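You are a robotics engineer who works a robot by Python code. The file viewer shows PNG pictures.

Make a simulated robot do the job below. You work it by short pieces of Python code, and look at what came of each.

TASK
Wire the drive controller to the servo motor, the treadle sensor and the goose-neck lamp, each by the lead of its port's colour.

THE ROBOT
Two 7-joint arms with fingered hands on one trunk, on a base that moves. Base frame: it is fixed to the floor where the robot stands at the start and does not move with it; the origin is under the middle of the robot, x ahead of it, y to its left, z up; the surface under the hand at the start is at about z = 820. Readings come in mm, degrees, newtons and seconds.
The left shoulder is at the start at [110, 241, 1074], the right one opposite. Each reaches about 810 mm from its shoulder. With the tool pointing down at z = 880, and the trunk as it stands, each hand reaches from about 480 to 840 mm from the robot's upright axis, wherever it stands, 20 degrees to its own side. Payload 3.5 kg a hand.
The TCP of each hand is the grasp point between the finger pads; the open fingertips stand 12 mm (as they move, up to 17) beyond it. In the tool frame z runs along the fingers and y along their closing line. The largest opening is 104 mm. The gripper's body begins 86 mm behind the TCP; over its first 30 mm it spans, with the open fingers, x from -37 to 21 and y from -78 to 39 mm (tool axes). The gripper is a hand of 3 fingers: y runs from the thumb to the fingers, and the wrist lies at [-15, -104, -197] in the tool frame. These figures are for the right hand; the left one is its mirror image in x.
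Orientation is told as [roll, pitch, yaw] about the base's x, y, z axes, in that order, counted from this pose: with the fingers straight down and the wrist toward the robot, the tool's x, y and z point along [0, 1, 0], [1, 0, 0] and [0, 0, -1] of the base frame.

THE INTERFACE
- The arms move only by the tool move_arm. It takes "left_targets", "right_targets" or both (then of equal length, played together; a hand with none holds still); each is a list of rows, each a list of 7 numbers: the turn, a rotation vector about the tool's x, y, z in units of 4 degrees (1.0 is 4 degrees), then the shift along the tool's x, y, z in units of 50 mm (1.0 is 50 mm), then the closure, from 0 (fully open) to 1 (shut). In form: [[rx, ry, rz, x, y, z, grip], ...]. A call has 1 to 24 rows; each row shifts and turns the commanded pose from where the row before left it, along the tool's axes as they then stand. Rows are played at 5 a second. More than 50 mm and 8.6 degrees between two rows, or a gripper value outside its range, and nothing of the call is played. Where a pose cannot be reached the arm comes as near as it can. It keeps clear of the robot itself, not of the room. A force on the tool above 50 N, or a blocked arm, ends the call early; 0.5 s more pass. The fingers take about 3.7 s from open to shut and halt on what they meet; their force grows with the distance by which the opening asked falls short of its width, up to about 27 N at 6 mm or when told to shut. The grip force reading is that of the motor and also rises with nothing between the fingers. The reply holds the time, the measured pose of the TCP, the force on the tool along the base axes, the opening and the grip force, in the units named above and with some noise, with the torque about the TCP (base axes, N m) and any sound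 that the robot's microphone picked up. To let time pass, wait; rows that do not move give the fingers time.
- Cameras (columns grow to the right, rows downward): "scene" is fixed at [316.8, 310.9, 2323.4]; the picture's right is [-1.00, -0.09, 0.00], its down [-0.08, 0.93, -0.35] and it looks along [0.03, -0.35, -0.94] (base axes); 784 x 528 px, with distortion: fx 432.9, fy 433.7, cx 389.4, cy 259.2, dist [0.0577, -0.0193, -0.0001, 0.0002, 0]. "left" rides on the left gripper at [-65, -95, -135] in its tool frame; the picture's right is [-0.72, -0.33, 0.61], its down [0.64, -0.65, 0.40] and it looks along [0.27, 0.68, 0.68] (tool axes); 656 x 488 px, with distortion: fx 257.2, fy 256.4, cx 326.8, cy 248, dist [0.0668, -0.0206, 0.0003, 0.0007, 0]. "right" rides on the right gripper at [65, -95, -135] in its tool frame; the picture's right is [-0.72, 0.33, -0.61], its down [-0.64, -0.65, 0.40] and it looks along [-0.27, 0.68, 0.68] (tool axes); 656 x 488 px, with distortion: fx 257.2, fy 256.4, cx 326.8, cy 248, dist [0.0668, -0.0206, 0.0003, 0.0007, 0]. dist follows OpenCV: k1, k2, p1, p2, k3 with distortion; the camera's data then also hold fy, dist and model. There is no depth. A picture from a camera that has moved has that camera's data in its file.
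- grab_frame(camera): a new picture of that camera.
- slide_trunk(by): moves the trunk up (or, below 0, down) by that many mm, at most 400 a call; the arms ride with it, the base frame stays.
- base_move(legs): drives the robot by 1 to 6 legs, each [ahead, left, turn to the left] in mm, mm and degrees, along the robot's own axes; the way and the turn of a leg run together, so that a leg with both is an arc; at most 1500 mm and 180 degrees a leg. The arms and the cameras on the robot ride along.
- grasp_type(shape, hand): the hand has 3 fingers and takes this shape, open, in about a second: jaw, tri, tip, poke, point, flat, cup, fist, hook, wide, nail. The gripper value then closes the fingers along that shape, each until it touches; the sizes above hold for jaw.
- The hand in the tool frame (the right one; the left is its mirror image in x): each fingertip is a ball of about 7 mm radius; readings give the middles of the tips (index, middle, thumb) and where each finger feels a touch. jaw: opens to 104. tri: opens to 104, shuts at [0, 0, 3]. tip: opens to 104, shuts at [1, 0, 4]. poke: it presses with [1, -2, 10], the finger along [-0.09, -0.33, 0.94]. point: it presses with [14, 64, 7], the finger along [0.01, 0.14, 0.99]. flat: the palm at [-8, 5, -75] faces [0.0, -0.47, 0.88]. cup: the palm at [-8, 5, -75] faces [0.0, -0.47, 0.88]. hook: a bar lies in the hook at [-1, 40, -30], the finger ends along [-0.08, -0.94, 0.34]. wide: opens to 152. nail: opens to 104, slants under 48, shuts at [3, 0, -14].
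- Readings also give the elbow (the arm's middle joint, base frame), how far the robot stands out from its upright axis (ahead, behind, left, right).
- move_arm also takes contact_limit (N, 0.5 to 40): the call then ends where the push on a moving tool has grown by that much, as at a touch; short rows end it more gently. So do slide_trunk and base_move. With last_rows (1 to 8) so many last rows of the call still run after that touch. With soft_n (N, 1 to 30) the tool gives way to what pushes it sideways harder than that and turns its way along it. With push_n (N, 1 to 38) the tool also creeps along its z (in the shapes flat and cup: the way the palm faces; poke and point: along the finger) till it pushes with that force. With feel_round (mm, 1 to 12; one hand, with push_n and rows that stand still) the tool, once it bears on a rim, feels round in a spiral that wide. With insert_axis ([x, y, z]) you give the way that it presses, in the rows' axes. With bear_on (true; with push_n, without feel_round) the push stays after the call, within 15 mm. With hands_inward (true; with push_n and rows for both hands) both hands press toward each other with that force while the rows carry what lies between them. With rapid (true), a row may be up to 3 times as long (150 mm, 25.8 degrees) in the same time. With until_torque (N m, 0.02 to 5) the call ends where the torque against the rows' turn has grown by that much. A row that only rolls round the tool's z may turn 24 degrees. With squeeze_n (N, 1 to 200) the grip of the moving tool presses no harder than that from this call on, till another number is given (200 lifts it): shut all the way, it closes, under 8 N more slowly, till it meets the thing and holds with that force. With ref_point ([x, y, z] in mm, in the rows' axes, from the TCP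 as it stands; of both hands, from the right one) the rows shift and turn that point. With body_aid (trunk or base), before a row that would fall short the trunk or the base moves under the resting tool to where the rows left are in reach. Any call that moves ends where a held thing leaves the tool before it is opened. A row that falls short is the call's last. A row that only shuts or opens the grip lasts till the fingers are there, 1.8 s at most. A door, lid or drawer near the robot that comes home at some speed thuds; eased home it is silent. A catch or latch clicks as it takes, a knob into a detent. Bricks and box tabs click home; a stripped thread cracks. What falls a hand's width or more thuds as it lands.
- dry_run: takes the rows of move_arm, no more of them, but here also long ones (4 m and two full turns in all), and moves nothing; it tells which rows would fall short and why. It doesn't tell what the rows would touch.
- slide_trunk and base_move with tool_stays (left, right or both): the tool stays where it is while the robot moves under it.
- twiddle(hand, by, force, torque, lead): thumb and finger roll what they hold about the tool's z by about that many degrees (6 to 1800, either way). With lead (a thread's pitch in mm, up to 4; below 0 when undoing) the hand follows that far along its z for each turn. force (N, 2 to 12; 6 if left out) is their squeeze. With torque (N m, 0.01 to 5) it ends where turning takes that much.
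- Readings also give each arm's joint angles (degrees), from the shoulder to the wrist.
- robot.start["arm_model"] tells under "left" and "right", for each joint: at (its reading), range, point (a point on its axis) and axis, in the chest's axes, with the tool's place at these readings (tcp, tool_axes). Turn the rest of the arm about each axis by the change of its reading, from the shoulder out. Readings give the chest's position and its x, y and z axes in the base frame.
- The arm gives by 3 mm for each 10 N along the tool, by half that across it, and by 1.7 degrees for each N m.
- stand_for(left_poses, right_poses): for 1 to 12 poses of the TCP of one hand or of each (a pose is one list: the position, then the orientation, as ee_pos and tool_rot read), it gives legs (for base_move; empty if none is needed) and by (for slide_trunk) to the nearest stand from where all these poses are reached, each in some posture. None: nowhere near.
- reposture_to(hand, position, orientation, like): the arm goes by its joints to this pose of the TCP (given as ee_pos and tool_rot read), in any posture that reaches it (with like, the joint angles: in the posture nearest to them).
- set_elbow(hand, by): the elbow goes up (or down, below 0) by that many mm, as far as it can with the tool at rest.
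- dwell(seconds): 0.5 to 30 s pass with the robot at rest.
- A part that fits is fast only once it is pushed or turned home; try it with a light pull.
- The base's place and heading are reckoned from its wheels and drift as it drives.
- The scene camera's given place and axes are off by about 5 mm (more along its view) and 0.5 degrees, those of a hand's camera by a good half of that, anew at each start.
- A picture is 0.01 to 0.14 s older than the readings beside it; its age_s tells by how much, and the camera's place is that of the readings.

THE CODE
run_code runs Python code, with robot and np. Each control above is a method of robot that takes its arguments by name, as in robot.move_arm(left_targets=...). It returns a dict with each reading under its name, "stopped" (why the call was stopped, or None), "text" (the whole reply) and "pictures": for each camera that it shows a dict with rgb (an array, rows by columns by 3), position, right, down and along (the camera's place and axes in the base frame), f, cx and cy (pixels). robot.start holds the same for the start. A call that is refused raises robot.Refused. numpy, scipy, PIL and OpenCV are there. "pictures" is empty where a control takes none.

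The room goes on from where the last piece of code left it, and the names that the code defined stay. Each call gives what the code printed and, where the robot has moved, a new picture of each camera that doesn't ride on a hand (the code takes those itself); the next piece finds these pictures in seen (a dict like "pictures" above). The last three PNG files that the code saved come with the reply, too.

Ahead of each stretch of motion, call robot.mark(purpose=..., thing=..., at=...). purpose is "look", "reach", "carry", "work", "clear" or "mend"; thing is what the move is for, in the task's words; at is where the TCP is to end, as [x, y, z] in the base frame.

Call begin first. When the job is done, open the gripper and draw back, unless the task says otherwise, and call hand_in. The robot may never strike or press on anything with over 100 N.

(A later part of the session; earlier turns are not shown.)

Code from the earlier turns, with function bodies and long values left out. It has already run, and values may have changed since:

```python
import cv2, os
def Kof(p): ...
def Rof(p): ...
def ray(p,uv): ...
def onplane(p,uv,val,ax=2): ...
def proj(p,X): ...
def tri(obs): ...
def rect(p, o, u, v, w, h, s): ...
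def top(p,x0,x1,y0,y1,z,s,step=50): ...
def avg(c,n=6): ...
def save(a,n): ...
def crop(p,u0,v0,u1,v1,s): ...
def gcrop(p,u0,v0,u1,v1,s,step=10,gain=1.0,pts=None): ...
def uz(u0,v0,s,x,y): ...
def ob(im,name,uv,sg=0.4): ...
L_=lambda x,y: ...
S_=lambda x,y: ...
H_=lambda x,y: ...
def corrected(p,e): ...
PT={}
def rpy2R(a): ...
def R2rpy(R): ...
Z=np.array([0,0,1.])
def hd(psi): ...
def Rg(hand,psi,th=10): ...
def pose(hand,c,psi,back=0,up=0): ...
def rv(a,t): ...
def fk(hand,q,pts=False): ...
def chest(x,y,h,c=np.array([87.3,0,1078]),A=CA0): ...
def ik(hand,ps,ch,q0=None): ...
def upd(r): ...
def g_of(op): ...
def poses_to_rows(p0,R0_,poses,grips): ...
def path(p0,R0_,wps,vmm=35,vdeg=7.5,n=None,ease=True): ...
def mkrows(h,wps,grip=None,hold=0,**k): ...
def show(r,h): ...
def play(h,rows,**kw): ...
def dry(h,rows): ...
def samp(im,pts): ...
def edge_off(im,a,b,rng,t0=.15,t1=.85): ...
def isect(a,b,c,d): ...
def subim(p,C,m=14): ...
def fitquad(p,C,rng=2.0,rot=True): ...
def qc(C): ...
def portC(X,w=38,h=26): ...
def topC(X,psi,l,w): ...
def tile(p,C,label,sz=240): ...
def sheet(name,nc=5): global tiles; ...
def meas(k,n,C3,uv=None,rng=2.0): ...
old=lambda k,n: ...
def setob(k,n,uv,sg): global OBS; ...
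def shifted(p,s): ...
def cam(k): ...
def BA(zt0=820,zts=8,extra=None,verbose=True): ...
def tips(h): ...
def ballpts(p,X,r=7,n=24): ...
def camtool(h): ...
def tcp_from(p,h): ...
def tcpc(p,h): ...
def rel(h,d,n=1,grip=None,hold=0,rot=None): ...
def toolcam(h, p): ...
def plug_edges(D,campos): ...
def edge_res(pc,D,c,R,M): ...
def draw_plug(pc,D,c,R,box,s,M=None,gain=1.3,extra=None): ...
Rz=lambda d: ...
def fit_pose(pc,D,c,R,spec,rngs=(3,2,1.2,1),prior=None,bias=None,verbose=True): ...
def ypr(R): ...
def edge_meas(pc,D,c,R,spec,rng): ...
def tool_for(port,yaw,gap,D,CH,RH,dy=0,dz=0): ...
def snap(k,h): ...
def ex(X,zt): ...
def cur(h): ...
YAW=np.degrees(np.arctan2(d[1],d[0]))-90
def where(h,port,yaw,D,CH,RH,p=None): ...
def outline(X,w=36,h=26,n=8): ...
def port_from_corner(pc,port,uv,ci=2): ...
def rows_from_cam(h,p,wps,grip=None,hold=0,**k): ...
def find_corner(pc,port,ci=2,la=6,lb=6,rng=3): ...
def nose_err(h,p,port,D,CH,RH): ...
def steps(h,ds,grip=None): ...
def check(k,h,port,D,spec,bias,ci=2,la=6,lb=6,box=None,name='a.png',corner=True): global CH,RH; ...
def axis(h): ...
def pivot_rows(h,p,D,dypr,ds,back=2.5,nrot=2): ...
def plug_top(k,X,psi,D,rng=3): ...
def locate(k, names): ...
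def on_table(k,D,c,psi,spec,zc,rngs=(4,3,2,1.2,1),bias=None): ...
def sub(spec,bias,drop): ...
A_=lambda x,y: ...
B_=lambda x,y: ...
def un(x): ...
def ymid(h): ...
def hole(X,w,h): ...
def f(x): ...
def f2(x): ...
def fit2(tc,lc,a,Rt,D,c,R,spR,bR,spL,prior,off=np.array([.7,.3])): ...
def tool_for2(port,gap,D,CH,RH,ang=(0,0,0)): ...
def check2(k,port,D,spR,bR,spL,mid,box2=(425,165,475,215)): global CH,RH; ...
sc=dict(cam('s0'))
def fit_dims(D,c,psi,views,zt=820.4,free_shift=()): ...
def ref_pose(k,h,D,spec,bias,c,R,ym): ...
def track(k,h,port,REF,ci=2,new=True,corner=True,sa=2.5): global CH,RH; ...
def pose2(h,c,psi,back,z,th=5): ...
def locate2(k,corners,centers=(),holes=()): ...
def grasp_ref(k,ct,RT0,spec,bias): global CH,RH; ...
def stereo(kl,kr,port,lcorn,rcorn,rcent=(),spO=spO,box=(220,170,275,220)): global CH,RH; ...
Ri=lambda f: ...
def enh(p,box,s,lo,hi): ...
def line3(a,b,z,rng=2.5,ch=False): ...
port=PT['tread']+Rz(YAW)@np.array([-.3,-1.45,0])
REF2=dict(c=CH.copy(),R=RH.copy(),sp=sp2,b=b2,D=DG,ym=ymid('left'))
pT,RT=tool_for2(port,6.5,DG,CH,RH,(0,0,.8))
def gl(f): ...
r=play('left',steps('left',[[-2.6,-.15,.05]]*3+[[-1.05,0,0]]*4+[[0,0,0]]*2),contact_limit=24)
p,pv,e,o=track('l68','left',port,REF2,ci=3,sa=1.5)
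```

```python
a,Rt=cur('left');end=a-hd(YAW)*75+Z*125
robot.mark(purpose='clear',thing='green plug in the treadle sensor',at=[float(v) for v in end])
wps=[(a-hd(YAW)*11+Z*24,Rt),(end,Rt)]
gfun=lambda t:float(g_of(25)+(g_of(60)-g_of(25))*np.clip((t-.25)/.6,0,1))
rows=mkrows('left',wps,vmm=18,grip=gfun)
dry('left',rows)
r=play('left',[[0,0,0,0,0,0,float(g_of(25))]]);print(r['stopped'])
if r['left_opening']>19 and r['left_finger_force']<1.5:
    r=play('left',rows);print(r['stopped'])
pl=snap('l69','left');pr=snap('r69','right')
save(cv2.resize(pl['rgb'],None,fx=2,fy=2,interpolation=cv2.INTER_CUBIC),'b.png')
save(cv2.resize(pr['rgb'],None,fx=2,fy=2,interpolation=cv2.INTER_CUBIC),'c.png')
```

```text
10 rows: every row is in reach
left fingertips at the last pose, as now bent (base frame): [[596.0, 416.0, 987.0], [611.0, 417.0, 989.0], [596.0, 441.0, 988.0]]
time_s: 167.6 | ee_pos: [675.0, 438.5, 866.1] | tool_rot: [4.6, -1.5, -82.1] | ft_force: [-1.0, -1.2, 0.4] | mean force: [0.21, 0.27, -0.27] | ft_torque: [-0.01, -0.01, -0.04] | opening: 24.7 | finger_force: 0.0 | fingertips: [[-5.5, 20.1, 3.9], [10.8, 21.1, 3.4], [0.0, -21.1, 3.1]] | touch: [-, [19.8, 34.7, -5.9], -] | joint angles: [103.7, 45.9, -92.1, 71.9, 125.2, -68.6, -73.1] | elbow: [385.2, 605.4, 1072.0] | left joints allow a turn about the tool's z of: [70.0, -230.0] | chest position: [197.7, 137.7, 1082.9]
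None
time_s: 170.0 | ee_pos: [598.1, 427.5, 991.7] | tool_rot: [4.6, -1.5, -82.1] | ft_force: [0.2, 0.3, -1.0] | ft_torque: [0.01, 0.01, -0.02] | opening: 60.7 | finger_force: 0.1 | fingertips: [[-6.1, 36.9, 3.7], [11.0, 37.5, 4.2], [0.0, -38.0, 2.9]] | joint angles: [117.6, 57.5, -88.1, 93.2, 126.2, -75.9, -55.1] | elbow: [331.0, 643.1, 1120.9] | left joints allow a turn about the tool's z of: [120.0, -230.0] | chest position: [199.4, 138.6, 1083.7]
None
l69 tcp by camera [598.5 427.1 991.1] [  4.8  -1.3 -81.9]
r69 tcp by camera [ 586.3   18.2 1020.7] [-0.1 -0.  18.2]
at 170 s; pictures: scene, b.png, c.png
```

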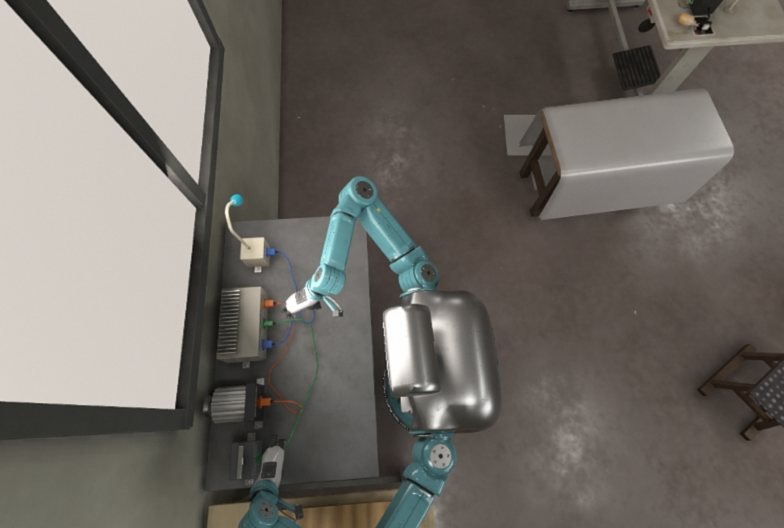

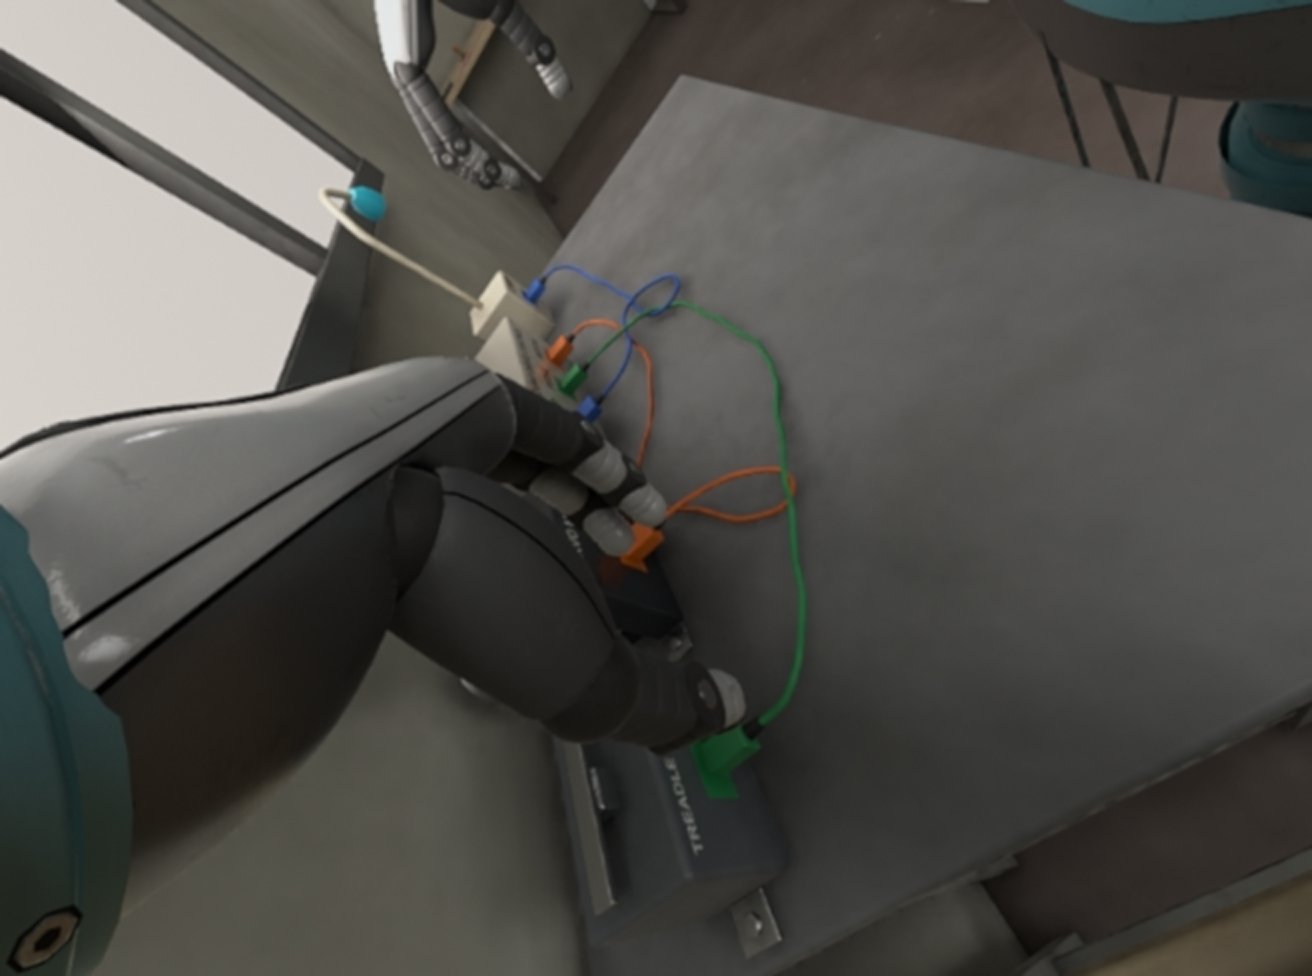

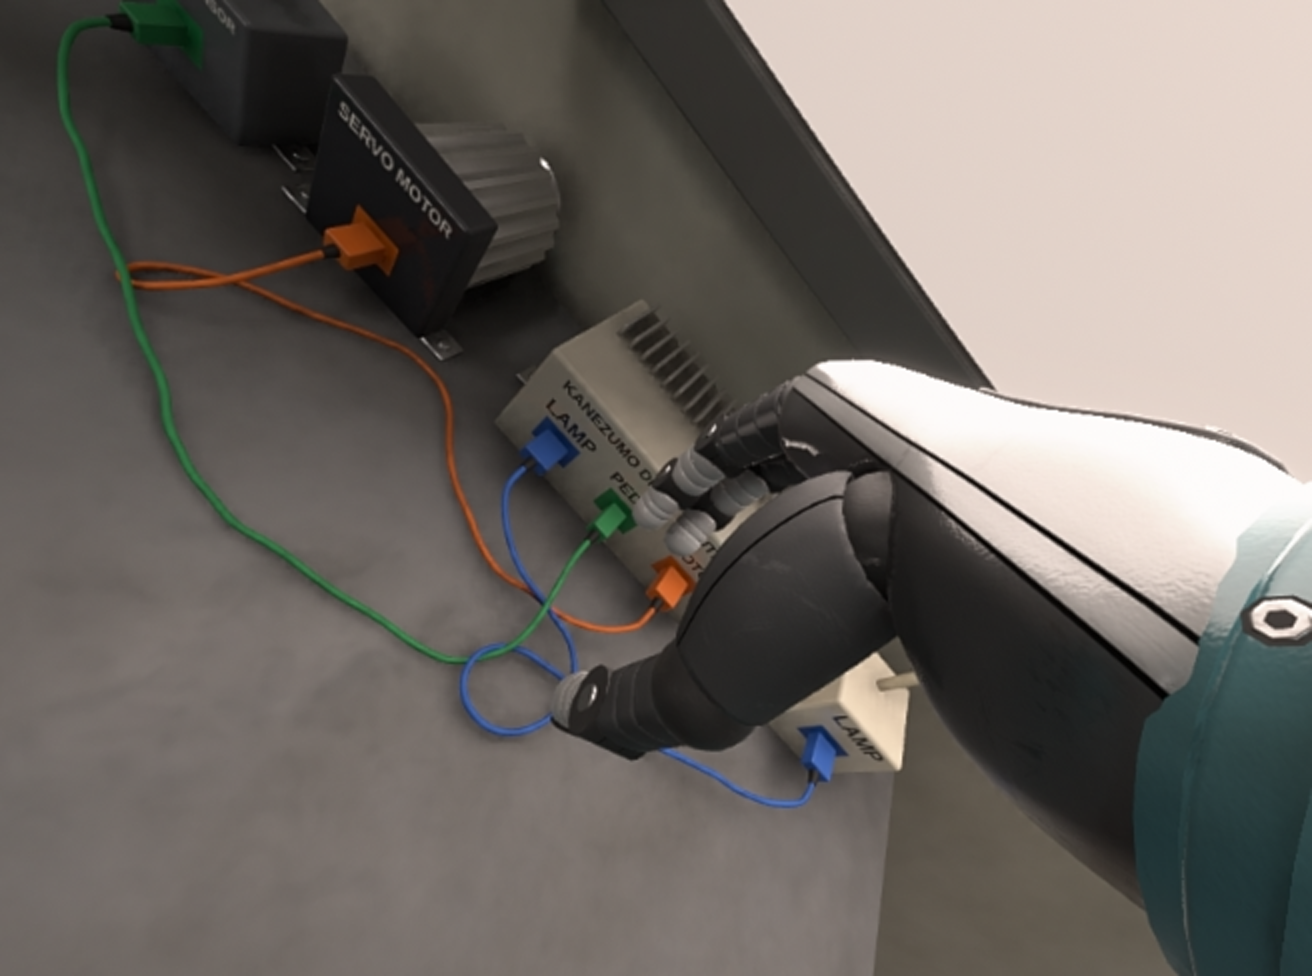

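```python
T_=[]
for k_,n_ in [('r69','tread'),('l69','tread'),('r69','motor'),('r69','cB'),('r69','cG'),('r69','cO'),('r69','lamp'),('l69','cG')]:
    pc_=cam(k_);u_,v_=proj(pc_,[PT[n_]-hd(YAW)*10])[0];u_=int(u_)-30;v_=max(0,int(v_)-30)
    t_=gcrop(pc_,u_,v_,u_+60,v_+60,6,gain=1.6,step=1000);cv2.putText(t_,k_+' '+n_,(8,350),0,.6,(255,255,0),1);T_.append(t_)
save(np.vstack([np.hstack(T_[:4]),np.hstack(T_[4:])]),'a.png')
sc['rgb']=avg('scene')['rgb'];s0_=dict(sc);s0_['rgb']=robot.start['pictures']['scene']['rgb']
save(np.vstack([top(s0_,400,950,-360,560,825,1.0),top(sc,400,950,-360,560,825,1.0)]),'b.png')
```

```text
at 170 s; pictures: a.png, b.png
```

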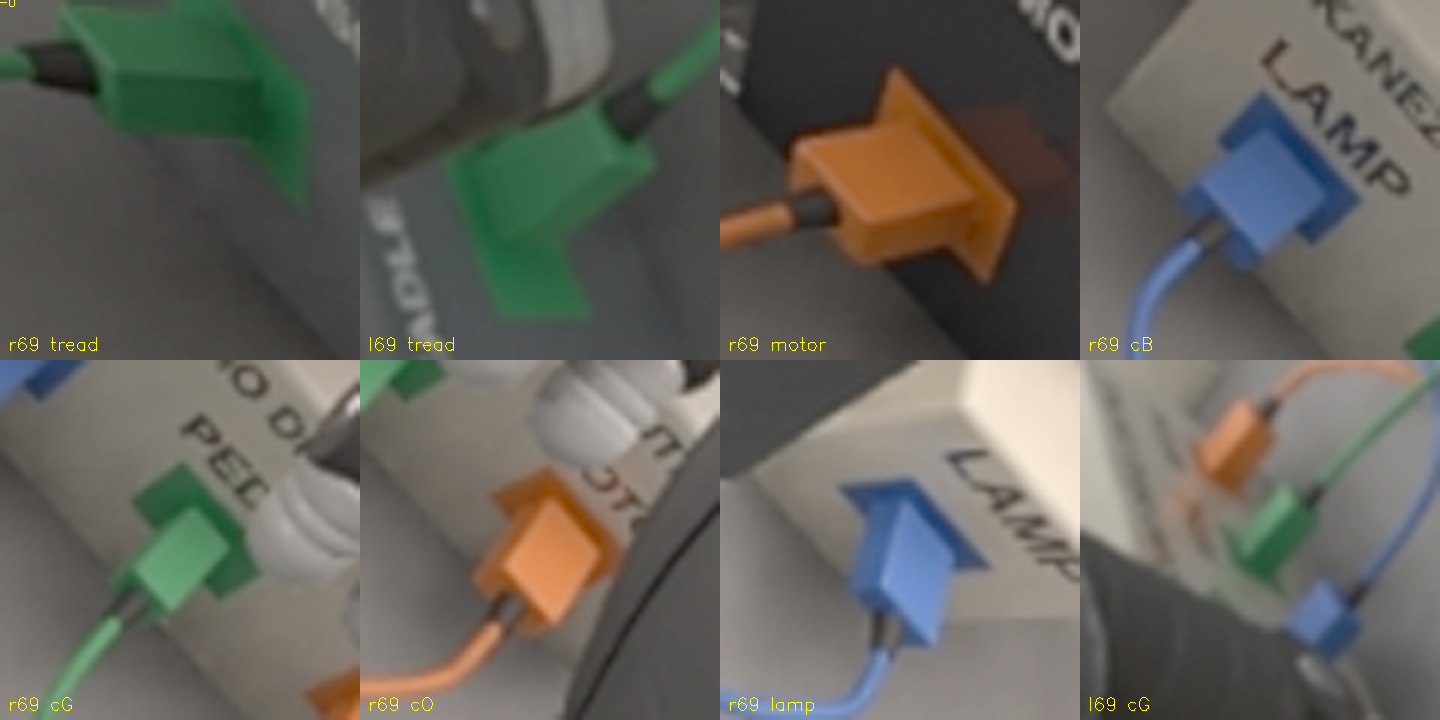

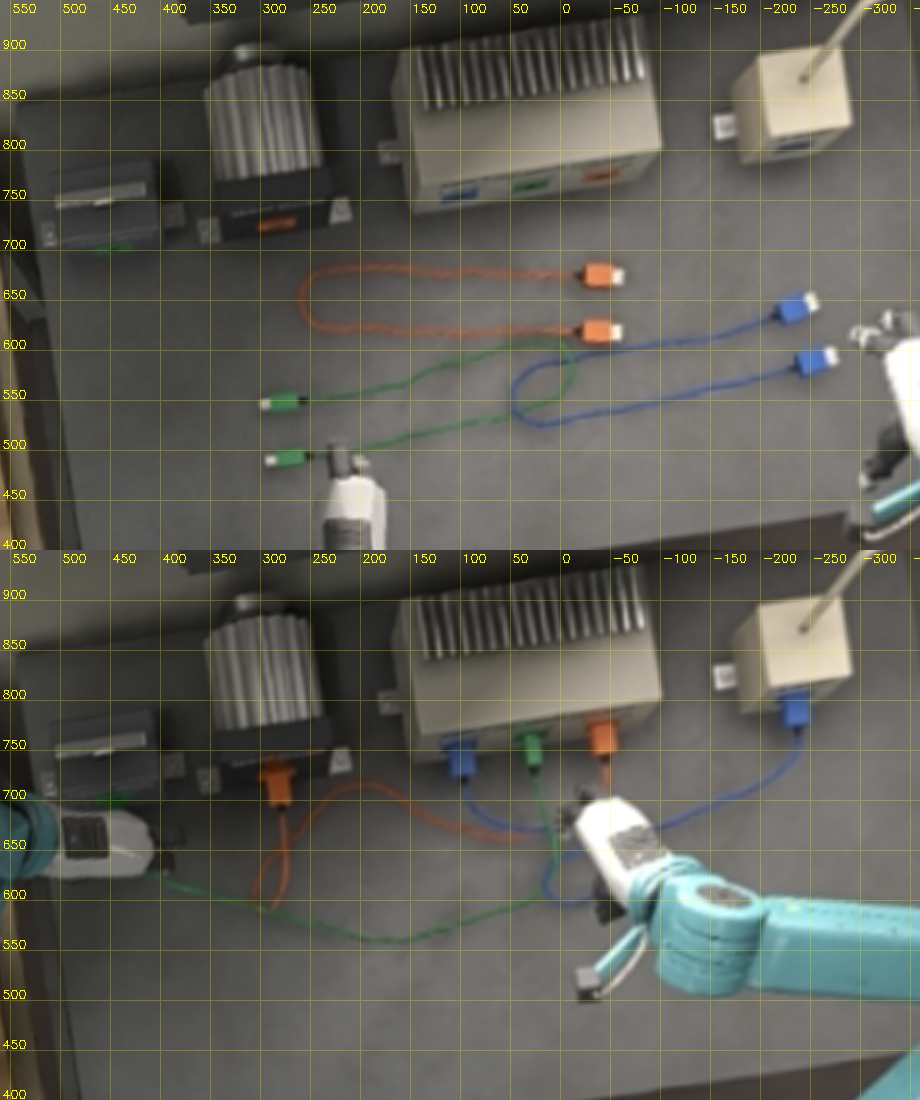

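Request:
hand_in()

```text
Handed in.
```

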